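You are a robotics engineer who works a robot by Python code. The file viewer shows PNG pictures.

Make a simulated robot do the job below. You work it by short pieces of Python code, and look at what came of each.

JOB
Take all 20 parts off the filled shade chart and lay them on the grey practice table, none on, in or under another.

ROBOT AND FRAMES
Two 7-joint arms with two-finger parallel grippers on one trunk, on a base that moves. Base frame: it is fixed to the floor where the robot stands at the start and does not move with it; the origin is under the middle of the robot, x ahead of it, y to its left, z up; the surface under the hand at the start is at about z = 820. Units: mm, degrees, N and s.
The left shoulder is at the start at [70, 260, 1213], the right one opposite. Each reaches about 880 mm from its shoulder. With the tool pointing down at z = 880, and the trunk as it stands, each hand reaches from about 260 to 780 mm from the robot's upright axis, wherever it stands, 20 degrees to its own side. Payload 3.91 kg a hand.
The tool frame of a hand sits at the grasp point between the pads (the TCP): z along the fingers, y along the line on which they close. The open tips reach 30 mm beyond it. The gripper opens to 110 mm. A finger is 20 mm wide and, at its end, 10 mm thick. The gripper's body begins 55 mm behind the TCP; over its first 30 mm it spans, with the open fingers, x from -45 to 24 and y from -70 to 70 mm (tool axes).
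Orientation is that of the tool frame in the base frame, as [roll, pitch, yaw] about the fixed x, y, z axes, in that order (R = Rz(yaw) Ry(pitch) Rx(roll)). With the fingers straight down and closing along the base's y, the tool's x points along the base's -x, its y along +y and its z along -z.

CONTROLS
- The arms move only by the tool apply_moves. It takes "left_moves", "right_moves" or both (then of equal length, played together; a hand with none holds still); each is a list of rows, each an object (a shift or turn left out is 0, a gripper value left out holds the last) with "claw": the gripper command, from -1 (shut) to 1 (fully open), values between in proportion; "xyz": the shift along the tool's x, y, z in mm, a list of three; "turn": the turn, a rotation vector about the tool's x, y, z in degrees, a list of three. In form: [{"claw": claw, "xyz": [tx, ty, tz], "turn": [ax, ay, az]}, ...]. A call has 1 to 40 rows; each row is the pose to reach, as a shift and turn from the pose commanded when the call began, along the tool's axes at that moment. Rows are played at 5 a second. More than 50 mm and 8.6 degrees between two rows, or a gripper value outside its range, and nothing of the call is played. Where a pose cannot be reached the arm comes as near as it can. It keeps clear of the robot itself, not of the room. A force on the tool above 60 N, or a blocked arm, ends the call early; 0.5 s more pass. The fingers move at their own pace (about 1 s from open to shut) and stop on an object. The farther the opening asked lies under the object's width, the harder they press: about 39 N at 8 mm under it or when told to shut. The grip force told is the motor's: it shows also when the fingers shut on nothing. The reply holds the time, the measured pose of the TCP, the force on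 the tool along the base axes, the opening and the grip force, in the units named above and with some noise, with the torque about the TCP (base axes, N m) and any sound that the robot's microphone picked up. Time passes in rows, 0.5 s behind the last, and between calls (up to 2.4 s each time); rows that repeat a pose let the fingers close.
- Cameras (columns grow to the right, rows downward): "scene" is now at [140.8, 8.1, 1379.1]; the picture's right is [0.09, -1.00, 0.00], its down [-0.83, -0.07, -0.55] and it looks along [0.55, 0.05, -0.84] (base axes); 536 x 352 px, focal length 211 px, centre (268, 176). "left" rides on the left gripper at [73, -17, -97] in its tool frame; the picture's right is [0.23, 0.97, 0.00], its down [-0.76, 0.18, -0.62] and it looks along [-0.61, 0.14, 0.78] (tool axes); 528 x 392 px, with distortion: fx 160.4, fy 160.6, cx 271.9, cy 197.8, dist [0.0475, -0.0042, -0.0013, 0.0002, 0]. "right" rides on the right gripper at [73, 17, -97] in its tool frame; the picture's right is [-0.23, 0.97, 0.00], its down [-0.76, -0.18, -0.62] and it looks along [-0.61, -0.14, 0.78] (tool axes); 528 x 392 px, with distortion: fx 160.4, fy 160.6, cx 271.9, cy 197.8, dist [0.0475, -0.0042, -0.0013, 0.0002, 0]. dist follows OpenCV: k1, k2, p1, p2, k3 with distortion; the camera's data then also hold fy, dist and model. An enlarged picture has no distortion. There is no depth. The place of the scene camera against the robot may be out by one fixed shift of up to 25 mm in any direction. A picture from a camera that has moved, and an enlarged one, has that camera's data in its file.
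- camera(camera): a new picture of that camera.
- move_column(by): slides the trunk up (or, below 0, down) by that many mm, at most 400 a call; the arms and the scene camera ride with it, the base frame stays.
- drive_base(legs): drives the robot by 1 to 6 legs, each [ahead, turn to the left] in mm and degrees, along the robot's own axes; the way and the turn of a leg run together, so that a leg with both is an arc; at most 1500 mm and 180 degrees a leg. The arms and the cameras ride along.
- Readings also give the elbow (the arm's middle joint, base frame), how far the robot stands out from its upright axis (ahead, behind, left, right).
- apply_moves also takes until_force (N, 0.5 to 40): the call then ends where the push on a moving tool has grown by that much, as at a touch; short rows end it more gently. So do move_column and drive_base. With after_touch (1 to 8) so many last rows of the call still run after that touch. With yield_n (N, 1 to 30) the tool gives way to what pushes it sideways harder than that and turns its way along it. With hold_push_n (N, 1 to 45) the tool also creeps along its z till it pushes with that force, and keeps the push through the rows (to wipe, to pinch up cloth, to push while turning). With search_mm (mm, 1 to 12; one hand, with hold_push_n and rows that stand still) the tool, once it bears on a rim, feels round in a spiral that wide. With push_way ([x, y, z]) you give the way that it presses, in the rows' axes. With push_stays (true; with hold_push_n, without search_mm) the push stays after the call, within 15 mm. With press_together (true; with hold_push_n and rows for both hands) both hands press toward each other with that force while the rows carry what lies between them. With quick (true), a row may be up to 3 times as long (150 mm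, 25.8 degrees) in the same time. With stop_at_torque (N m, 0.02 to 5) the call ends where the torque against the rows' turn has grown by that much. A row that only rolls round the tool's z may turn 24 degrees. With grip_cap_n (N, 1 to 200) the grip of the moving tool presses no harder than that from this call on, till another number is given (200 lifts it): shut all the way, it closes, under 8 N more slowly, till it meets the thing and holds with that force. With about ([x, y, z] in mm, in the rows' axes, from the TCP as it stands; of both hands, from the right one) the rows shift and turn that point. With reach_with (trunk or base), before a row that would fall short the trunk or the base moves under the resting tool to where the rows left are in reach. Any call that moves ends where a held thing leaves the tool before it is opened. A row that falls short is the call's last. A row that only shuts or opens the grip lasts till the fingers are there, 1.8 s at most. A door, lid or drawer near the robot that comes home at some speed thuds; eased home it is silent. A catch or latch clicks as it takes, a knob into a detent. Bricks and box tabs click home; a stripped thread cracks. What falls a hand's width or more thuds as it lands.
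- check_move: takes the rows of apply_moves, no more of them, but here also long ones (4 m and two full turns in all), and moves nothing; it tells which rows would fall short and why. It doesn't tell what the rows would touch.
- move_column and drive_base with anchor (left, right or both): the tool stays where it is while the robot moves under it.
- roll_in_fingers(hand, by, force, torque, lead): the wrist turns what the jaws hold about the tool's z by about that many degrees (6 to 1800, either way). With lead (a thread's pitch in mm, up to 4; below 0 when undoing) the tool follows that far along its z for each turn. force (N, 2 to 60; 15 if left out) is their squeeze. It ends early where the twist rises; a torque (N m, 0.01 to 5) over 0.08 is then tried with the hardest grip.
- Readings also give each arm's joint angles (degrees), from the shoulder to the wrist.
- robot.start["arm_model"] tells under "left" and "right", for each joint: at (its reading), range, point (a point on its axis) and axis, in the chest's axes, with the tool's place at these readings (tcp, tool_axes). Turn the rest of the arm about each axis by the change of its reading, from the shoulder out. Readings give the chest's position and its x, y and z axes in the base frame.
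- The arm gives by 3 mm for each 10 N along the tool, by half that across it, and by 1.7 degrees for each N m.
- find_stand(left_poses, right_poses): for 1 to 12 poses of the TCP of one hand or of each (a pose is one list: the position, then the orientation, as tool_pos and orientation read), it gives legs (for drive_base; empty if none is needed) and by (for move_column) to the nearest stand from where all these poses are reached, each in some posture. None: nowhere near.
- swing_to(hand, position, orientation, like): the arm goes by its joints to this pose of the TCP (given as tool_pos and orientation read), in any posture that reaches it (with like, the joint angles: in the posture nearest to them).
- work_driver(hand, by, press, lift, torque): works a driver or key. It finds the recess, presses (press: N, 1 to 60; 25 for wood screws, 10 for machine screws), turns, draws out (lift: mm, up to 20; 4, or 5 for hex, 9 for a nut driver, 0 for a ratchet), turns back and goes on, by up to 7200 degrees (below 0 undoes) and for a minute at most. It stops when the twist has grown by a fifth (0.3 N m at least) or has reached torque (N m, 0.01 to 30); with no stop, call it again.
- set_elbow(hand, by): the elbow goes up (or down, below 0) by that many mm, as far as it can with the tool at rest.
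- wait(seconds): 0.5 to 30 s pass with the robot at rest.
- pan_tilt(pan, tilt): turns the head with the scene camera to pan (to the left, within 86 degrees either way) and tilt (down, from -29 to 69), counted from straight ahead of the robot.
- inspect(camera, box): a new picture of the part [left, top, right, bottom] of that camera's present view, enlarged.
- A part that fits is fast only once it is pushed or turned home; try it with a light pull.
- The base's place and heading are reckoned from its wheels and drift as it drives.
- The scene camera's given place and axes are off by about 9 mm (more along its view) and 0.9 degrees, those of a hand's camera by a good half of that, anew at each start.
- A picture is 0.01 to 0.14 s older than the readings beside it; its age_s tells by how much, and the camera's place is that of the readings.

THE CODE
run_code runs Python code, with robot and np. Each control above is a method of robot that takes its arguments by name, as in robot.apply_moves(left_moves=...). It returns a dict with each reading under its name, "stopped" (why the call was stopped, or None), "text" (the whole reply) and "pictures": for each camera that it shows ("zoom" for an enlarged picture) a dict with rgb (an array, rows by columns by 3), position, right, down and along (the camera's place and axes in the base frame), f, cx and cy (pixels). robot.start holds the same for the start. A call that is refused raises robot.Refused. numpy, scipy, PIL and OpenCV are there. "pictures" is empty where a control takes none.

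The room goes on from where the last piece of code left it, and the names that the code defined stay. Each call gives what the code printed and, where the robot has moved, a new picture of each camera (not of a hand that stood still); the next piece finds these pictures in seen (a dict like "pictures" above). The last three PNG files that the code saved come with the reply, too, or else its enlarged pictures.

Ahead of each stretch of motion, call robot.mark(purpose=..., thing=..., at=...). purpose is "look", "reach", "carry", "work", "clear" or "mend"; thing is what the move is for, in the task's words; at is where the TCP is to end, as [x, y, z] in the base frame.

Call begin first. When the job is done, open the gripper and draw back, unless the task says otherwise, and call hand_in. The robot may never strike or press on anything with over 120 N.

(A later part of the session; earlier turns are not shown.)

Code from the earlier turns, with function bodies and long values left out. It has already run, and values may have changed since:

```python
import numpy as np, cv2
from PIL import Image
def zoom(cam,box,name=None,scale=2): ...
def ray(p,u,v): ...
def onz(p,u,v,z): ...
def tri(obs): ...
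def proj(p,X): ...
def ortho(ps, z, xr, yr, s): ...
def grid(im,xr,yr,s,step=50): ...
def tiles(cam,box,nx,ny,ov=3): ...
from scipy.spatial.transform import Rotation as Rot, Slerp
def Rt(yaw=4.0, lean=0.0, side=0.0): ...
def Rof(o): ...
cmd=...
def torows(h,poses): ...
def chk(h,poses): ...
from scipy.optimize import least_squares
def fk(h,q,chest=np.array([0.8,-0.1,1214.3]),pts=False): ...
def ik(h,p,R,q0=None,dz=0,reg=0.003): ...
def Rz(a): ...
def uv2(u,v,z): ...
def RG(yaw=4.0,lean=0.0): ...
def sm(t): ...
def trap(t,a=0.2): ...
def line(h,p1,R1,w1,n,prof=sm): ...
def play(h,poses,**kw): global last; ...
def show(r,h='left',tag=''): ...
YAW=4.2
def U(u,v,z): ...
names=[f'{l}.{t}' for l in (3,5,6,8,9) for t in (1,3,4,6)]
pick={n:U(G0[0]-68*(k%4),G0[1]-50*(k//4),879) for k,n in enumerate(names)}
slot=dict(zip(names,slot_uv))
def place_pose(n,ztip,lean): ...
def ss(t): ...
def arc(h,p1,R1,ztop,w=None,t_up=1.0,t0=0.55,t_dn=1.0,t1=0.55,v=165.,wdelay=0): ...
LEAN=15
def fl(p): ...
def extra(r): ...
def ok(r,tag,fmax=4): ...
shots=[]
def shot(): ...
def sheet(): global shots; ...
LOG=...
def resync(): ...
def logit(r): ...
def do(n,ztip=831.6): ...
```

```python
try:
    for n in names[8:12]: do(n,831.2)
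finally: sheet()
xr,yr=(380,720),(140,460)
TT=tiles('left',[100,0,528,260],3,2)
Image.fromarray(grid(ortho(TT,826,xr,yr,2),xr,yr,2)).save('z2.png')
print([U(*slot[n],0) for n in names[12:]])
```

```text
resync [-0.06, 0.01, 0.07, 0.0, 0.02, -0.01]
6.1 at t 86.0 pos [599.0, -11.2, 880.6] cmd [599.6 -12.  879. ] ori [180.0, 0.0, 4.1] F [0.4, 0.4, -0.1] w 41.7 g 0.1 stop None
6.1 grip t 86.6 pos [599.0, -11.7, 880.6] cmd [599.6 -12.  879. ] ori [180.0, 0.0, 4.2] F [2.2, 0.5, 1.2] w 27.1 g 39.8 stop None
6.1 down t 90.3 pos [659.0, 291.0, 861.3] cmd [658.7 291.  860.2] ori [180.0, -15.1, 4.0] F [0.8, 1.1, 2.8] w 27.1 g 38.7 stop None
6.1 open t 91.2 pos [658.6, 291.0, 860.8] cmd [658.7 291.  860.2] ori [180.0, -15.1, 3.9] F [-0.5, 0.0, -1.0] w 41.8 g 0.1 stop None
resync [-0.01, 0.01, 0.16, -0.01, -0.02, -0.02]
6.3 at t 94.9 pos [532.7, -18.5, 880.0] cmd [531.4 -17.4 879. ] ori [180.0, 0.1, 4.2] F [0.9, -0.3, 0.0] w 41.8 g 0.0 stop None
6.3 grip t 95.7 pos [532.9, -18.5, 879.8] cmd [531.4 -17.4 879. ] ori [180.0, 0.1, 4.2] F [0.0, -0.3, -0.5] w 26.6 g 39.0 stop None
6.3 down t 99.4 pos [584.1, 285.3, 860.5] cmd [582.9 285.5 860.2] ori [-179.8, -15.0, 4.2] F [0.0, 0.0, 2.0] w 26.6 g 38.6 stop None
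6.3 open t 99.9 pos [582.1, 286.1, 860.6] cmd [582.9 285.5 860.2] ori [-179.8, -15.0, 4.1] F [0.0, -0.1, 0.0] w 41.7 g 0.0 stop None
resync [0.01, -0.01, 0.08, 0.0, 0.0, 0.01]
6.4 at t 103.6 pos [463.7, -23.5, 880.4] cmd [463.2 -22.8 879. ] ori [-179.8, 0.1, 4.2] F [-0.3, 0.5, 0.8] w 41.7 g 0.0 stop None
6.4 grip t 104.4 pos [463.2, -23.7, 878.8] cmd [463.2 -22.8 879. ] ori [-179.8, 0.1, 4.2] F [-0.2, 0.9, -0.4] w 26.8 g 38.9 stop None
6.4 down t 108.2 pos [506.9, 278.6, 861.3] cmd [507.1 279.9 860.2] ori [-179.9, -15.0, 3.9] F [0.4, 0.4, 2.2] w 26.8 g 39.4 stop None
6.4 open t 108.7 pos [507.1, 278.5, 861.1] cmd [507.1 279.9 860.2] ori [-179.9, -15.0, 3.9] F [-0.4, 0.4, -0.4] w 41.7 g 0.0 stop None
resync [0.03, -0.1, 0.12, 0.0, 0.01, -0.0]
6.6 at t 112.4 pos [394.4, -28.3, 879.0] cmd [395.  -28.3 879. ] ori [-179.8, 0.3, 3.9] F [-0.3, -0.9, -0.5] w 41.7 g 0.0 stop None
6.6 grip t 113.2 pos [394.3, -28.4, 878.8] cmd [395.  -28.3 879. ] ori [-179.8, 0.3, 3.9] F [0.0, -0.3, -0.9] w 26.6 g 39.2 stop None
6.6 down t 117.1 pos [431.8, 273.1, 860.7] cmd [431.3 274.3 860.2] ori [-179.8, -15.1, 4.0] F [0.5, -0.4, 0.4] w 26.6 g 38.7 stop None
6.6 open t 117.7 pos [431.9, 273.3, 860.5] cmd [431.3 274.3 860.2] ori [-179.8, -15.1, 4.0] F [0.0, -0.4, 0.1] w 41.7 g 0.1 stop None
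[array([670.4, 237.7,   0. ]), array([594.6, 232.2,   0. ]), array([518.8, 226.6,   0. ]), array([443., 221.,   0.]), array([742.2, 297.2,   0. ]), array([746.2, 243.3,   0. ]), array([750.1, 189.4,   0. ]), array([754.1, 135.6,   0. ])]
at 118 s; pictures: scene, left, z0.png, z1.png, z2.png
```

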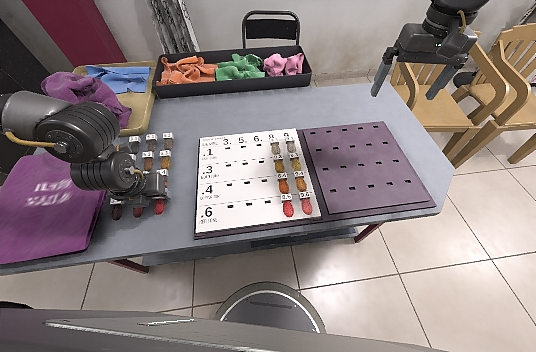

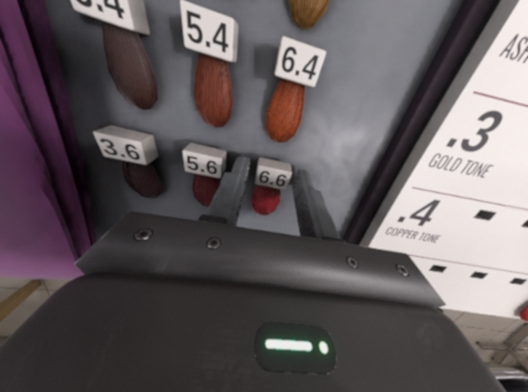

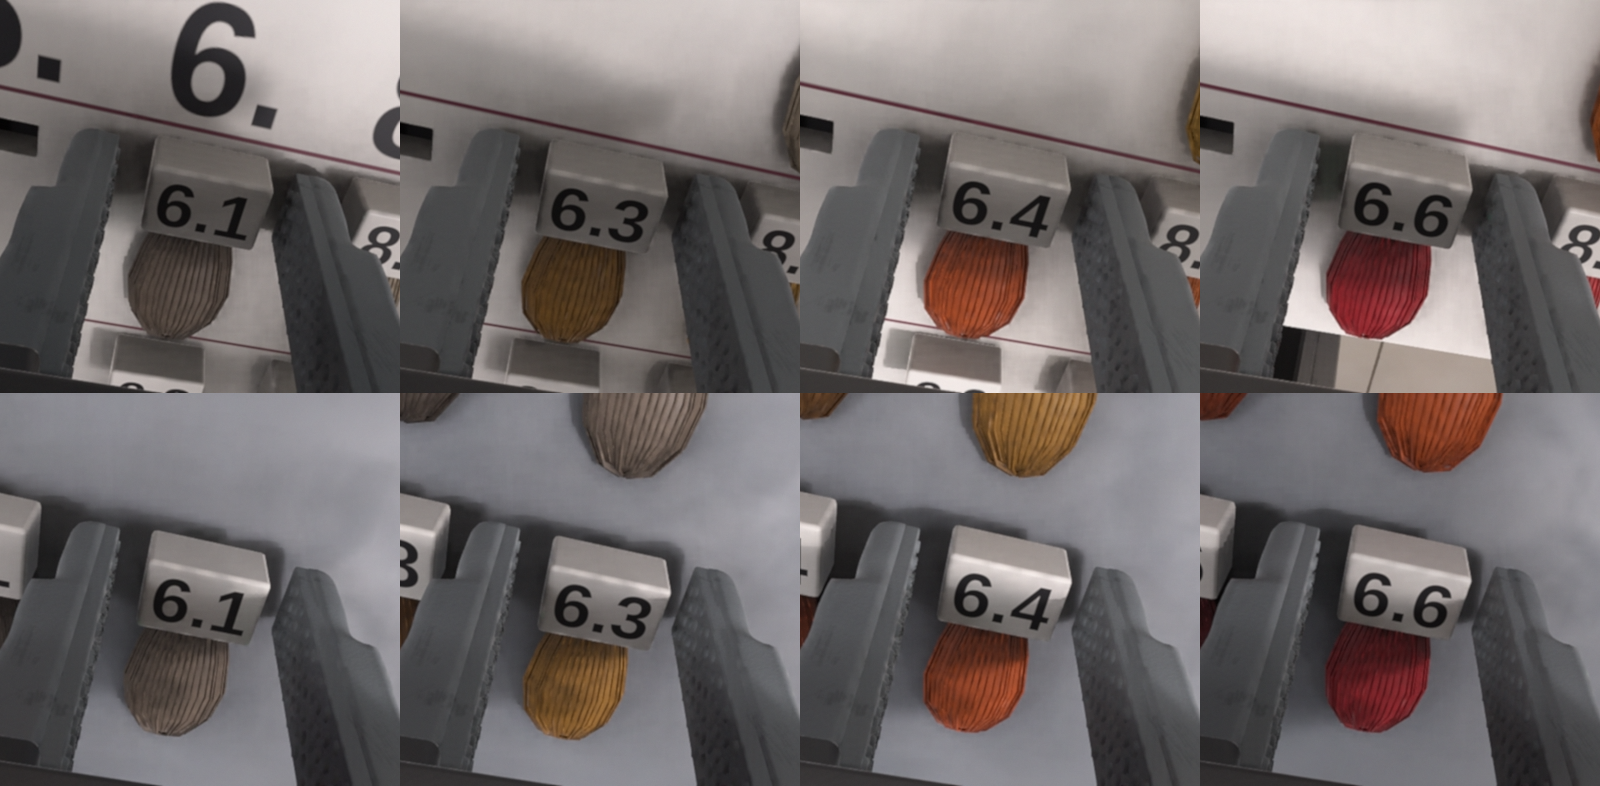

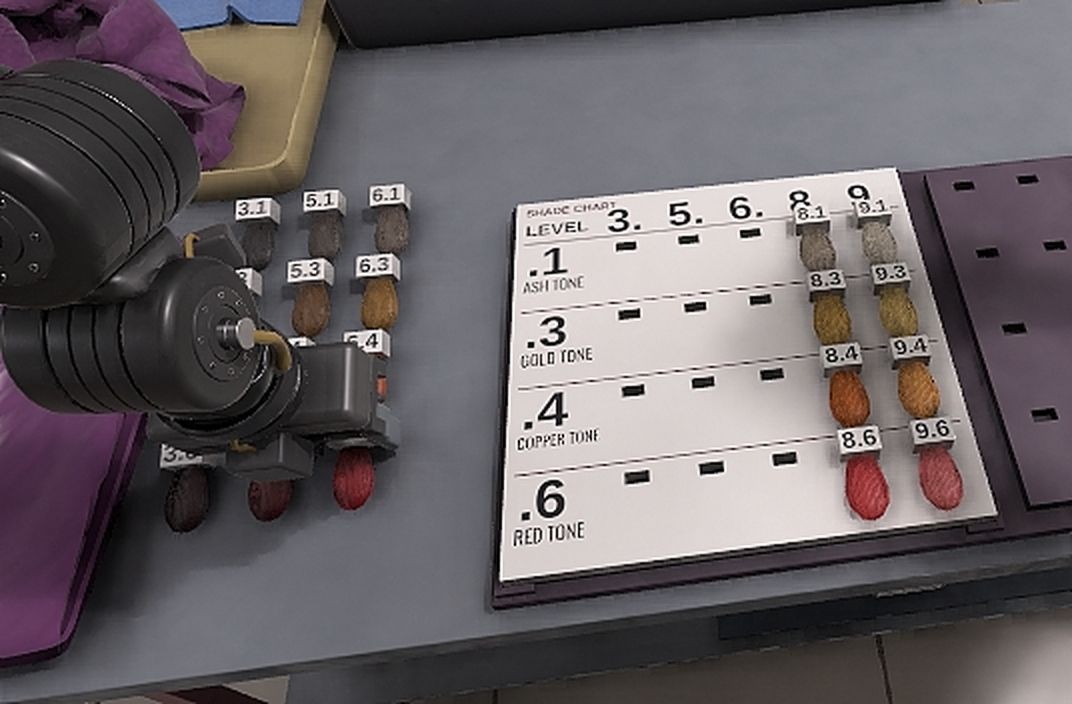

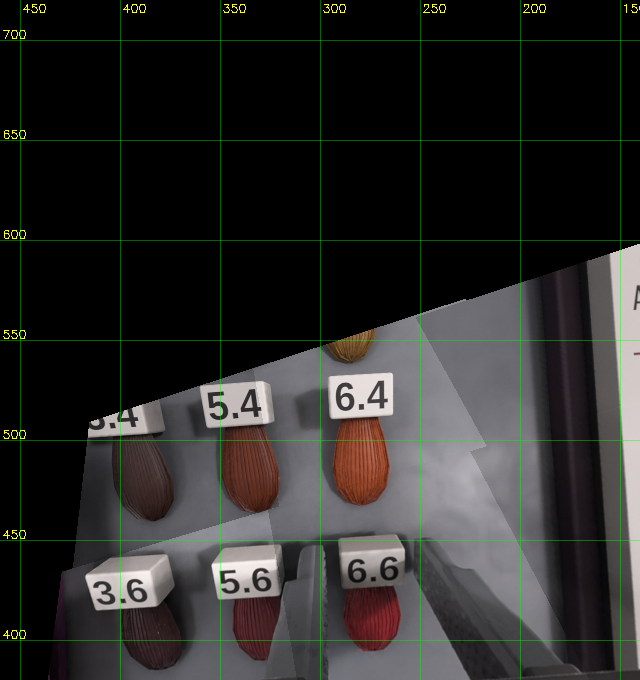

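```python
try:
    for n in names[12:16]: do(n,831.4)
finally: sheet()
for n,v in zip(names[16:],(188,134,80,26)): slot[n]=(764,v)
seq=[]
for n in names[16:]:
    seq+=[(pick[n]+[0,0,38],RG(YAW),None),(pick[n],RG(YAW),None),(pick[n]+[0,0,38],RG(YAW),None),(*place_pose(n,888,LEAN),None),(*place_pose(n,831,LEAN),None),(*place_pose(n,888,LEAN),None)]
print(chk('left',seq[:12]));print(chk('left',seq[12:]))
```

```text
resync [0.02, -0.03, 0.05, 0.01, 0.01, -0.02]
8.1 at t 121.6 pos [603.3, -62.1, 879.4] cmd [603.2 -61.9 879. ] ori [-179.9, 0.1, 4.2] F [-0.3, 0.0, 0.8] w 41.7 g 0.0 stop None
8.1 grip t 122.4 pos [603.5, -62.2, 879.2] cmd [603.2 -61.9 879. ] ori [-179.9, 0.1, 4.2] F [0.2, -0.6, -0.4] w 26.6 g 39.2 stop None
8.1 down t 126.3 pos [662.8, 238.3, 861.2] cmd [662.6 237.2 860.4] ori [-179.8, -15.2, 4.1] F [0.1, 0.9, 0.9] w 26.8 g 39.0 stop None
8.1 open t 126.8 pos [663.1, 238.2, 861.0] cmd [662.6 237.2 860.4] ori [-179.8, -15.1, 4.1] F [-0.3, -0.4, 0.8] w 41.6 g 0.0 stop None
resync [0.02, 0.04, 0.06, 0.01, -0.0, 0.0]
8.3 at t 130.5 pos [536.4, -68.0, 879.9] cmd [535.  -67.3 879. ] ori [179.8, 0.1, 4.1] F [-0.1, 0.1, 0.8] w 41.6 g 0.2 stop None
8.3 grip t 131.3 pos [537.0, -67.9, 877.8] cmd [535.  -67.3 879. ] ori [179.8, 0.1, 4.1] F [-0.8, -0.4, 0.5] w 26.7 g 39.5 stop None
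8.3 down t 135.0 pos [588.1, 232.0, 861.0] cmd [586.8 231.6 860.4] ori [-179.9, -15.0, 4.3] F [0.0, 0.4, 1.5] w 26.7 g 39.3 stop None
8.3 open t 135.6 pos [588.3, 232.1, 860.7] cmd [586.8 231.6 860.4] ori [-179.9, -15.0, 4.3] F [-1.1, -0.5, 0.3] w 41.9 g 0.1 stop None
resync [0.1, -0.0, 0.04, -0.01, 0.0, 0.01]
8.4 at t 139.3 pos [465.2, -72.7, 878.0] cmd [466.8 -72.7 879. ] ori [180.0, -0.1, 4.2] F [0.4, 0.3, 0.3] w 41.9 g 0.0 stop None
8.4 grip t 140.1 pos [466.1, -72.5, 877.7] cmd [466.8 -72.7 879. ] ori [180.0, -0.1, 4.2] F [-0.5, -0.8, -0.3] w 26.9 g 39.5 stop None
8.4 down t 144.0 pos [512.5, 226.0, 859.8] cmd [511.1 226.  860.4] ori [179.9, -15.0, 4.1] F [0.1, 0.2, 0.4] w 26.9 g 39.0 stop None
8.4 open t 144.6 pos [512.2, 225.6, 859.3] cmd [511.1 226.  860.4] ori [179.9, -15.0, 4.1] F [0.3, 0.1, -0.5] w 41.7 g 0.1 stop None
resync [-0.0, -0.01, -0.07, 0.0, -0.01, -0.01]
8.6 at t 148.6 pos [399.8, -77.7, 879.5] cmd [398.7 -78.1 879. ] ori [-180.0, 0.0, 4.2] F [-0.7, 0.7, -0.4] w 41.7 g 0.2 stop None
8.6 grip t 149.4 pos [399.1, -77.4, 879.4] cmd [398.7 -78.1 879. ] ori [-180.0, 0.3, 4.2] F [0.8, 0.0, -0.3] w 26.7 g 39.1 stop None
8.6 down t 153.2 pos [434.4, 221.2, 860.7] cmd [435.3 220.5 860.4] ori [179.9, -14.8, 4.2] F [-0.4, -0.4, -0.1] w 26.7 g 39.5 stop None
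8.6 open t 154.0 pos [434.6, 220.9, 860.6] cmd [435.3 220.5 860.4] ori [179.9, -14.8, 4.2] F [-0.5, 0.4, -0.2] w 41.6 g 0.0 stop None
every row is in reach
every row is in reach
at 154 s; pictures: scene, left, z0.png, z1.png
```

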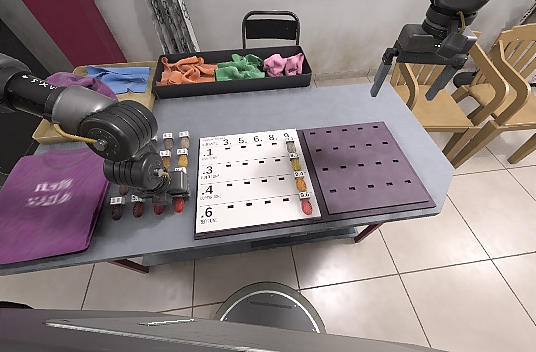

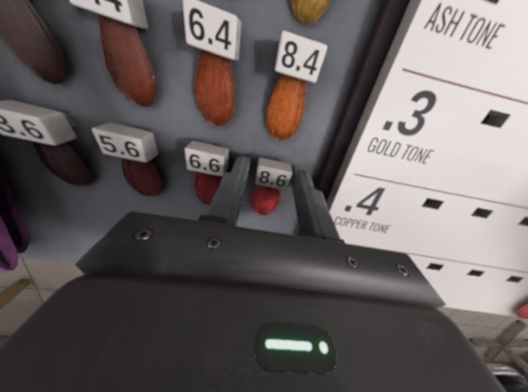

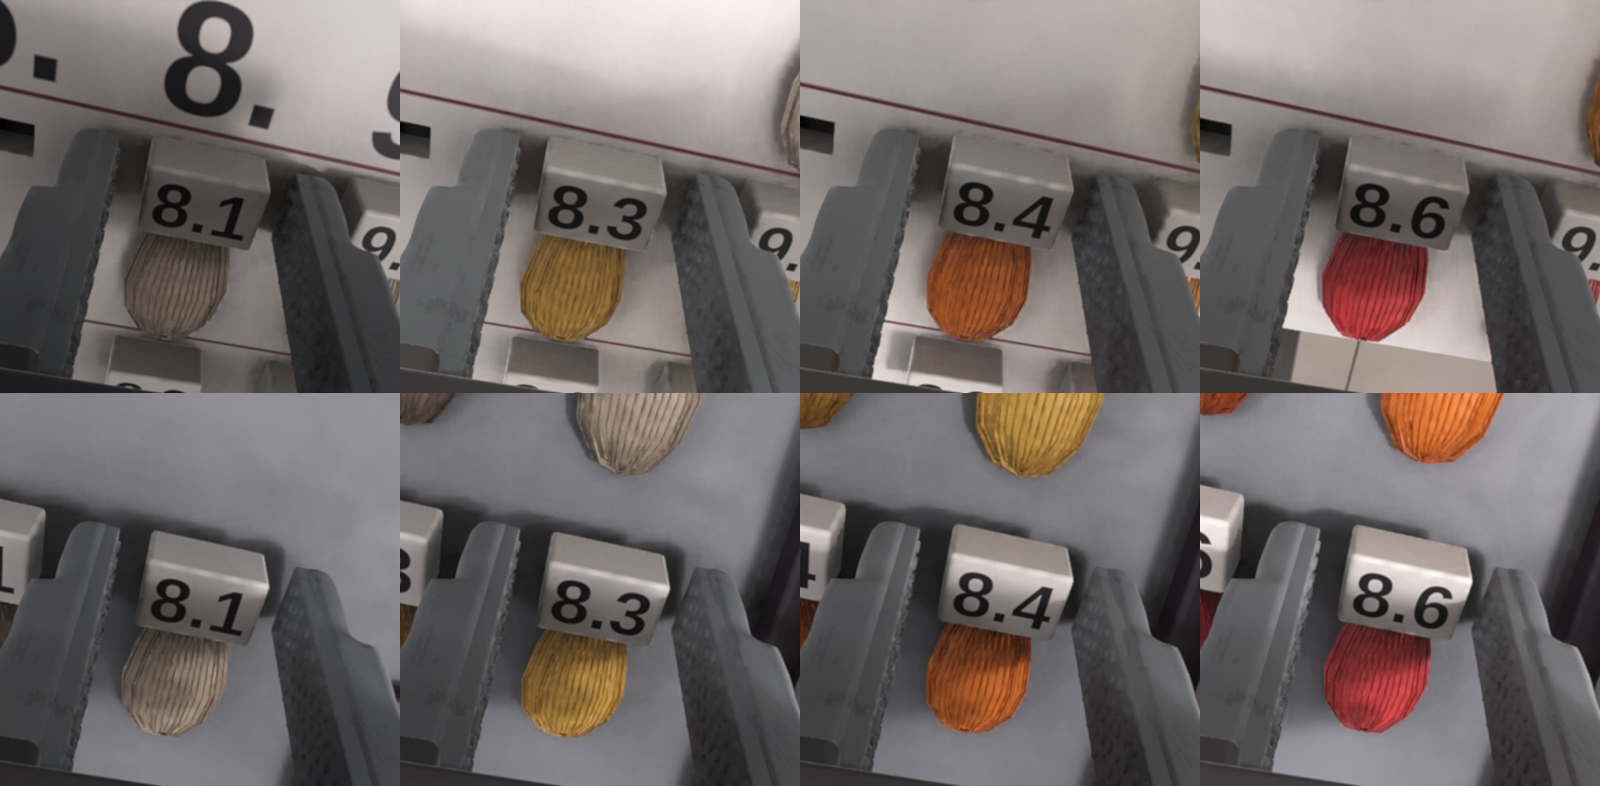

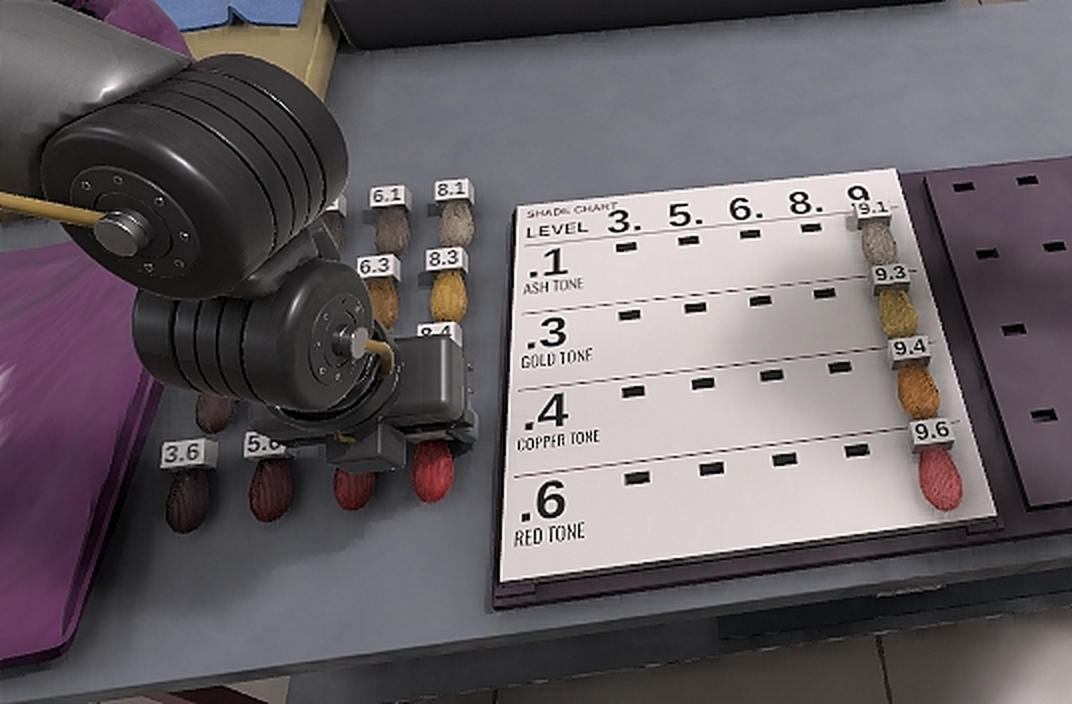

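```python
try:
    for n in names[16:20]: do(n,831.4)
finally: sheet()
```

```text
resync [0.01, 0.02, 0.03, -0.0, 0.01, 0.0]
9.1 at t 157.9 pos [606.5, -111.5, 878.8] cmd [ 606.9 -111.8  879. ] ori [-179.8, -0.1, 4.1] F [0.1, -0.4, 0.4] w 41.6 g 0.1 stop None
9.1 grip t 158.7 pos [606.8, -112.0, 878.7] cmd [ 606.9 -111.8  879. ] ori [-179.9, -0.1, 4.1] F [1.3, -0.3, -0.8] w 26.6 g 38.9 stop None
9.1 down t 162.9 pos [740.7, 241.8, 859.5] cmd [740.4 242.9 860.4] ori [179.9, -14.7, 4.0] F [0.3, -0.2, -0.2] w 26.6 g 39.1 stop None
9.1 open t 163.7 pos [740.2, 242.0, 860.2] cmd [740.4 242.9 860.4] ori [-180.0, -14.7, 4.0] F [-0.3, -0.5, 0.1] w 41.8 g 0.1 stop None
resync [-0.0, -0.06, -0.03, 0.0, 0.01, -0.01]
9.3 at t 168.1 pos [538.9, -117.8, 879.8] cmd [ 538.7 -117.2  879. ] ori [-179.8, 0.0, 4.3] F [-0.6, -0.2, 0.1] w 41.8 g 0.1 stop None
9.3 grip t 168.9 pos [539.1, -117.8, 879.6] cmd [ 538.7 -117.2  879. ] ori [-179.8, 0.0, 4.3] F [-0.5, 0.4, 0.1] w 26.6 g 38.8 stop None
9.3 down t 173.1 pos [745.5, 188.7, 860.6] cmd [744.4 189.  860.4] ori [-179.6, -15.0, 4.0] F [0.1, 0.2, 0.4] w 26.6 g 38.5 stop None
9.3 open t 173.9 pos [745.6, 188.7, 860.3] cmd [744.4 189.  860.4] ori [179.7, -15.0, 4.0] F [-0.1, 0.4, 0.5] w 41.9 g 0.1 stop None
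resync [0.05, -0.05, 0.02, -0.01, -0.0, -0.0]
9.4 at t 178.2 pos [470.2, -120.5, 879.9] cmd [ 470.5 -122.6  879. ] ori [179.8, -0.1, 4.3] F [-0.3, -0.3, -0.6] w 41.9 g 0.1 stop None
9.4 grip t 179.0 pos [470.4, -121.0, 879.8] cmd [ 470.5 -122.6  879. ] ori [179.8, -0.1, 4.3] F [-0.1, -1.2, 0.7] w 26.9 g 39.1 stop None
9.4 down t 183.2 pos [748.9, 135.3, 861.0] cmd [748.3 135.2 860.4] ori [-179.9, -14.9, 4.1] F [0.2, 0.3, 0.0] w 26.9 g 39.1 stop None
9.4 open t 184.0 pos [749.0, 135.4, 860.7] cmd [748.3 135.2 860.4] ori [-179.9, -14.9, 4.1] F [-0.3, 0.4, -0.5] w 42.0 g 0.0 stop None
resync [0.01, 0.05, 0.04, -0.01, -0.0, -0.0]
9.6 at t 188.3 pos [401.9, -128.8, 879.2] cmd [ 402.3 -128.   879. ] ori [-179.8, -0.3, 3.8] F [0.5, 0.3, -0.4] w 42.0 g 0.0 stop None
9.6 grip t 189.1 pos [402.0, -128.8, 879.0] cmd [ 402.3 -128.   879. ] ori [-179.9, -0.2, 4.5] F [0.2, -0.5, -0.6] w 27.0 g 39.2 stop None
9.6 down t 193.6 pos [753.3, 80.8, 860.3] cmd [752.3  81.3 860.4] ori [-179.9, -15.1, 4.1] F [0.3, 0.0, -0.1] w 26.7 g 39.1 stop None
9.6 open t 194.4 pos [753.5, 80.6, 860.0] cmd [752.3  81.3 860.4] ori [-179.9, -15.1, 4.1] F [-0.5, -0.1, 0.6] w 41.5 g 0.0 stop None
at 194 s; pictures: scene, left, z0.png, z1.png
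```

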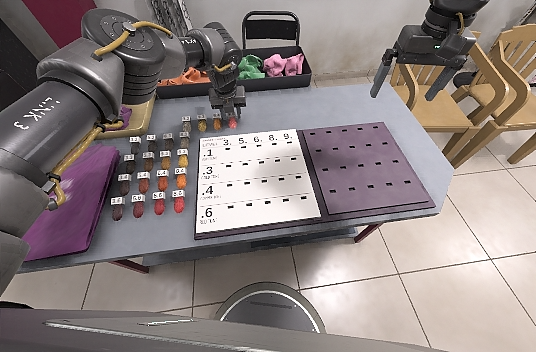

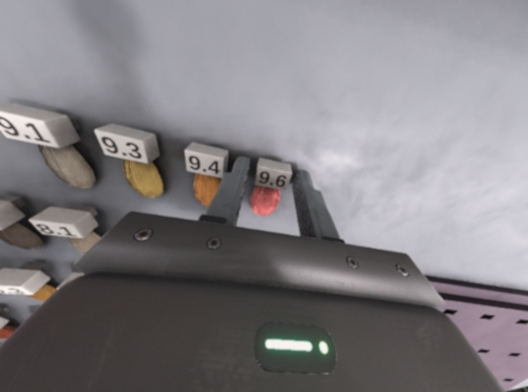

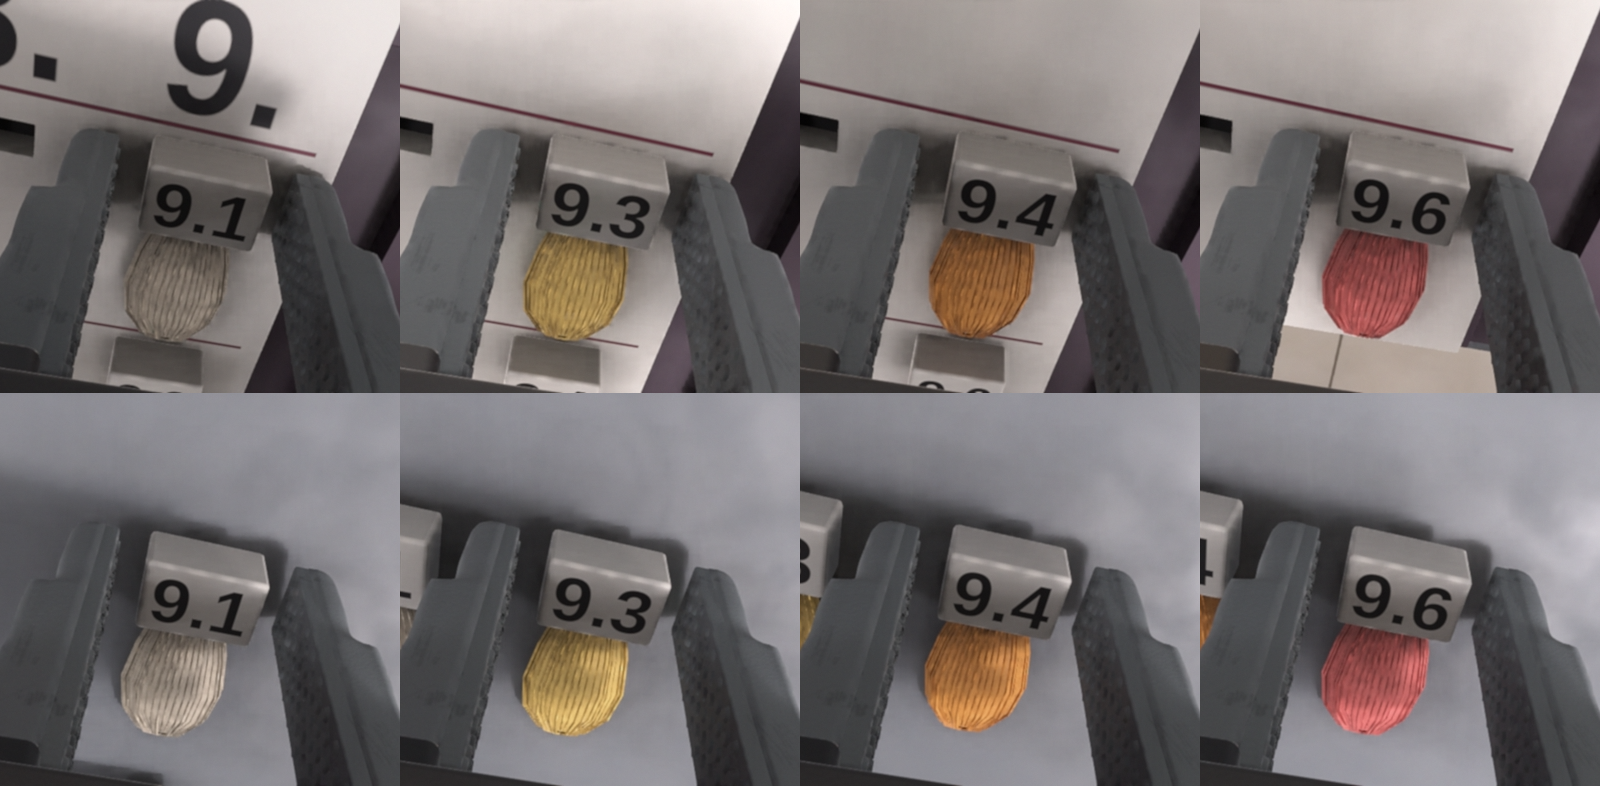

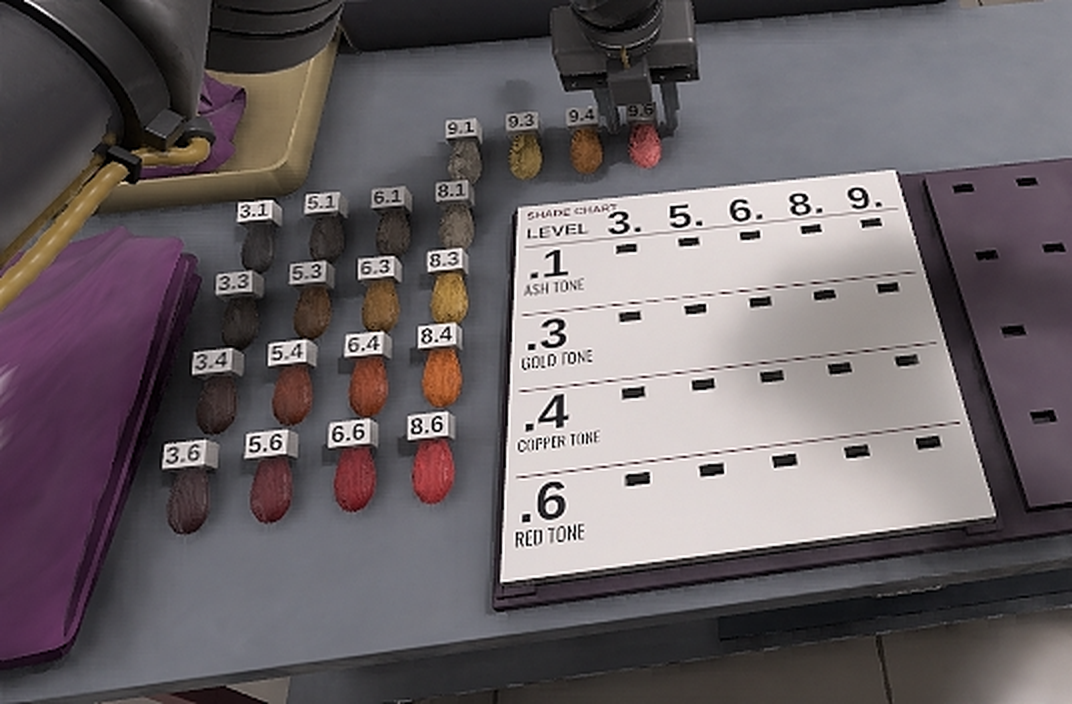

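```python
p0=cmd['left']['p'].copy();R0=cmd['left']['R'].copy();p1=np.array([570,250,1080.]);R1=RG(YAW,5)
c1=p0+[-8,0,110];c2=p0+[-30,20,190]
sl=Slerp([0,1],Rot.from_matrix([R0,R1]));ps=[];N=14
for i in range(1,N+1):
    s=float(ss(i/N));q=(1-s)**3*p0+3*(1-s)**2*s*c1+3*(1-s)*s*s*c2+s**3*p1
    ps.append((q,sl(s).as_matrix(),110 if q[2]>925 else 42))
print(max(np.linalg.norm(ps[i+1][0]-ps[i][0]) for i in range(N-1)))
t=chk('left',ps);print(t);assert t.startswith('every')
robot.mark(purpose='clear',thing='the 20 parts on the grey practice table',at=fl(p1))
r=play('left',ps);show(r);print(extra(r))
xr,yr=(330,830),(0,480)
TT=tiles('left',[80,0,480,260],4,3)
Image.fromarray(grid(ortho(TT,826,xr,yr,2),xr,yr,2)).save('z0.png')
zoom('scene',[70,95,340,255],'z1.png');
```

```text
40.02787795322333
every row is in reach
 t 197.7 pos [570.9, 250.2, 1079.6] cmd [ 570.  250. 1080.] ori [-179.8, -5.2, 4.1] F [0.2, 0.4, -0.3] w 110.0 g 0.1 stop None
[]
at 198 s; pictures: scene, left, z0.png, z1.png
```

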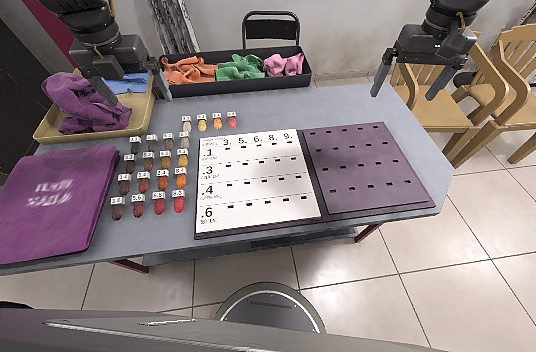

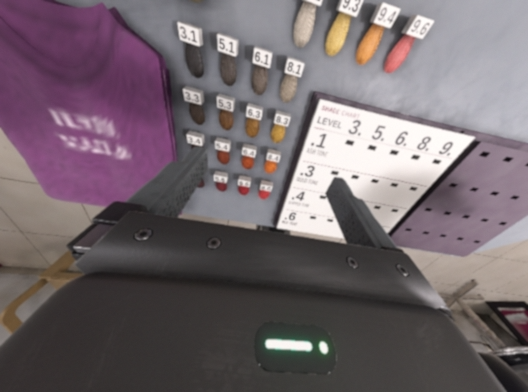

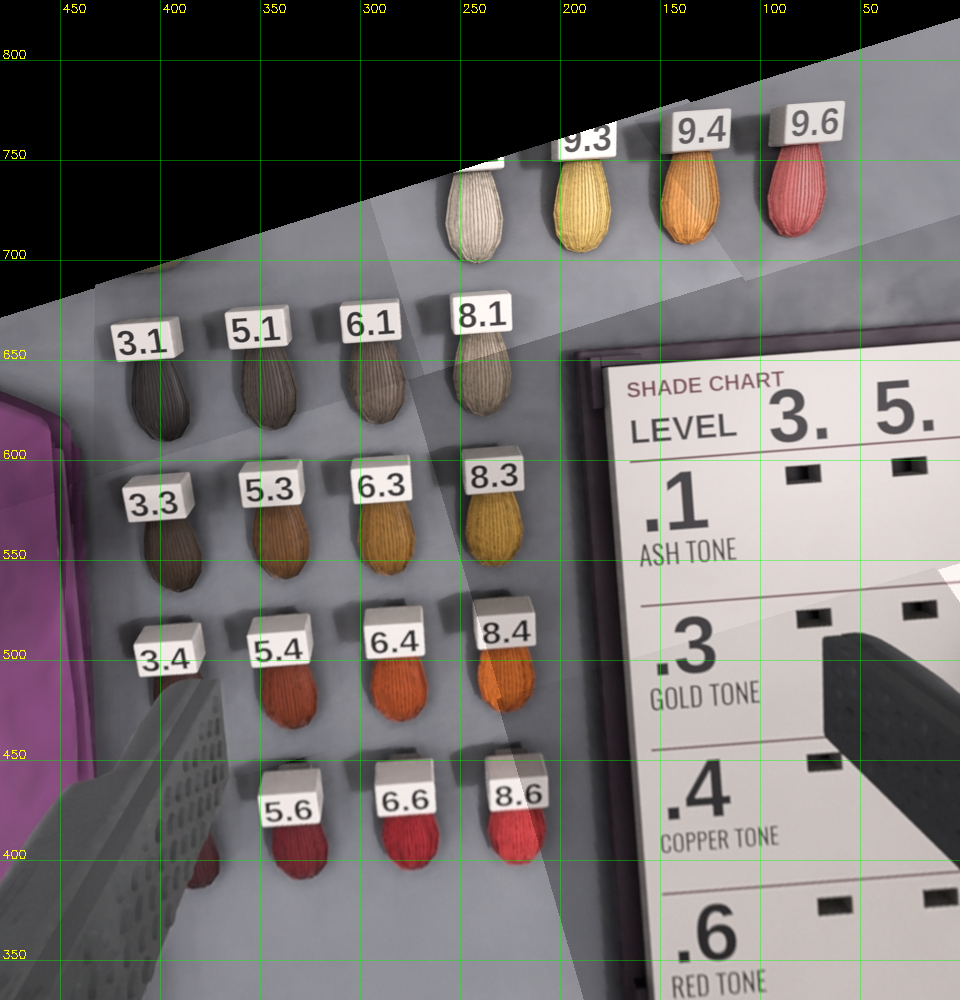

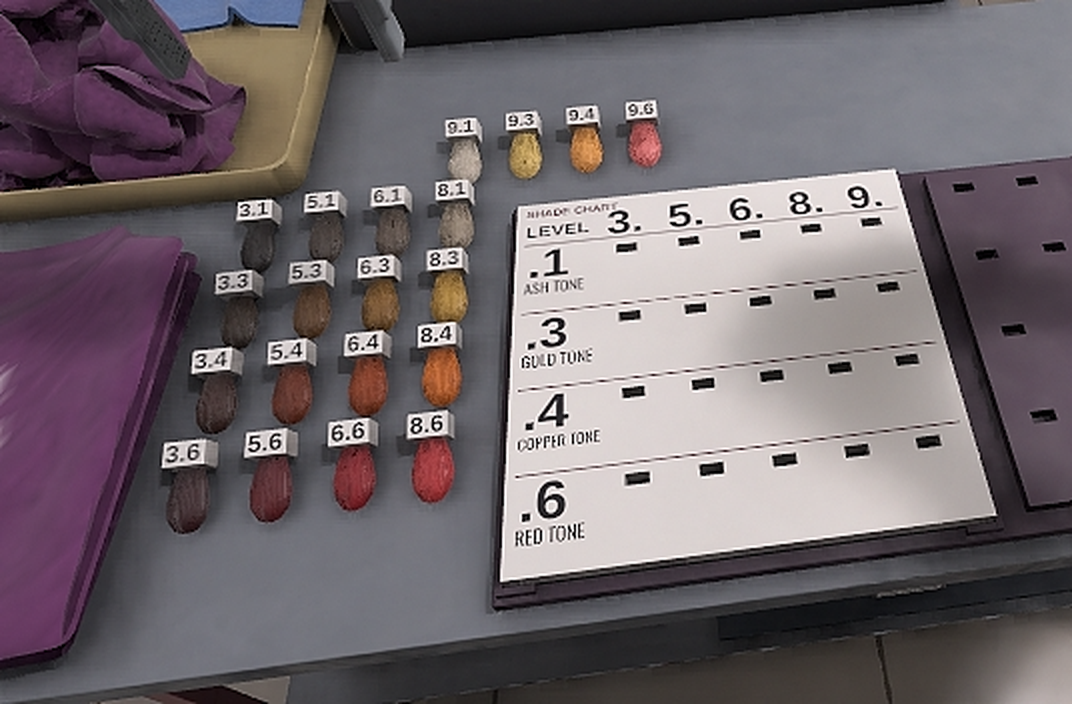

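Request:
hand_in()

```text
Handed in.
```

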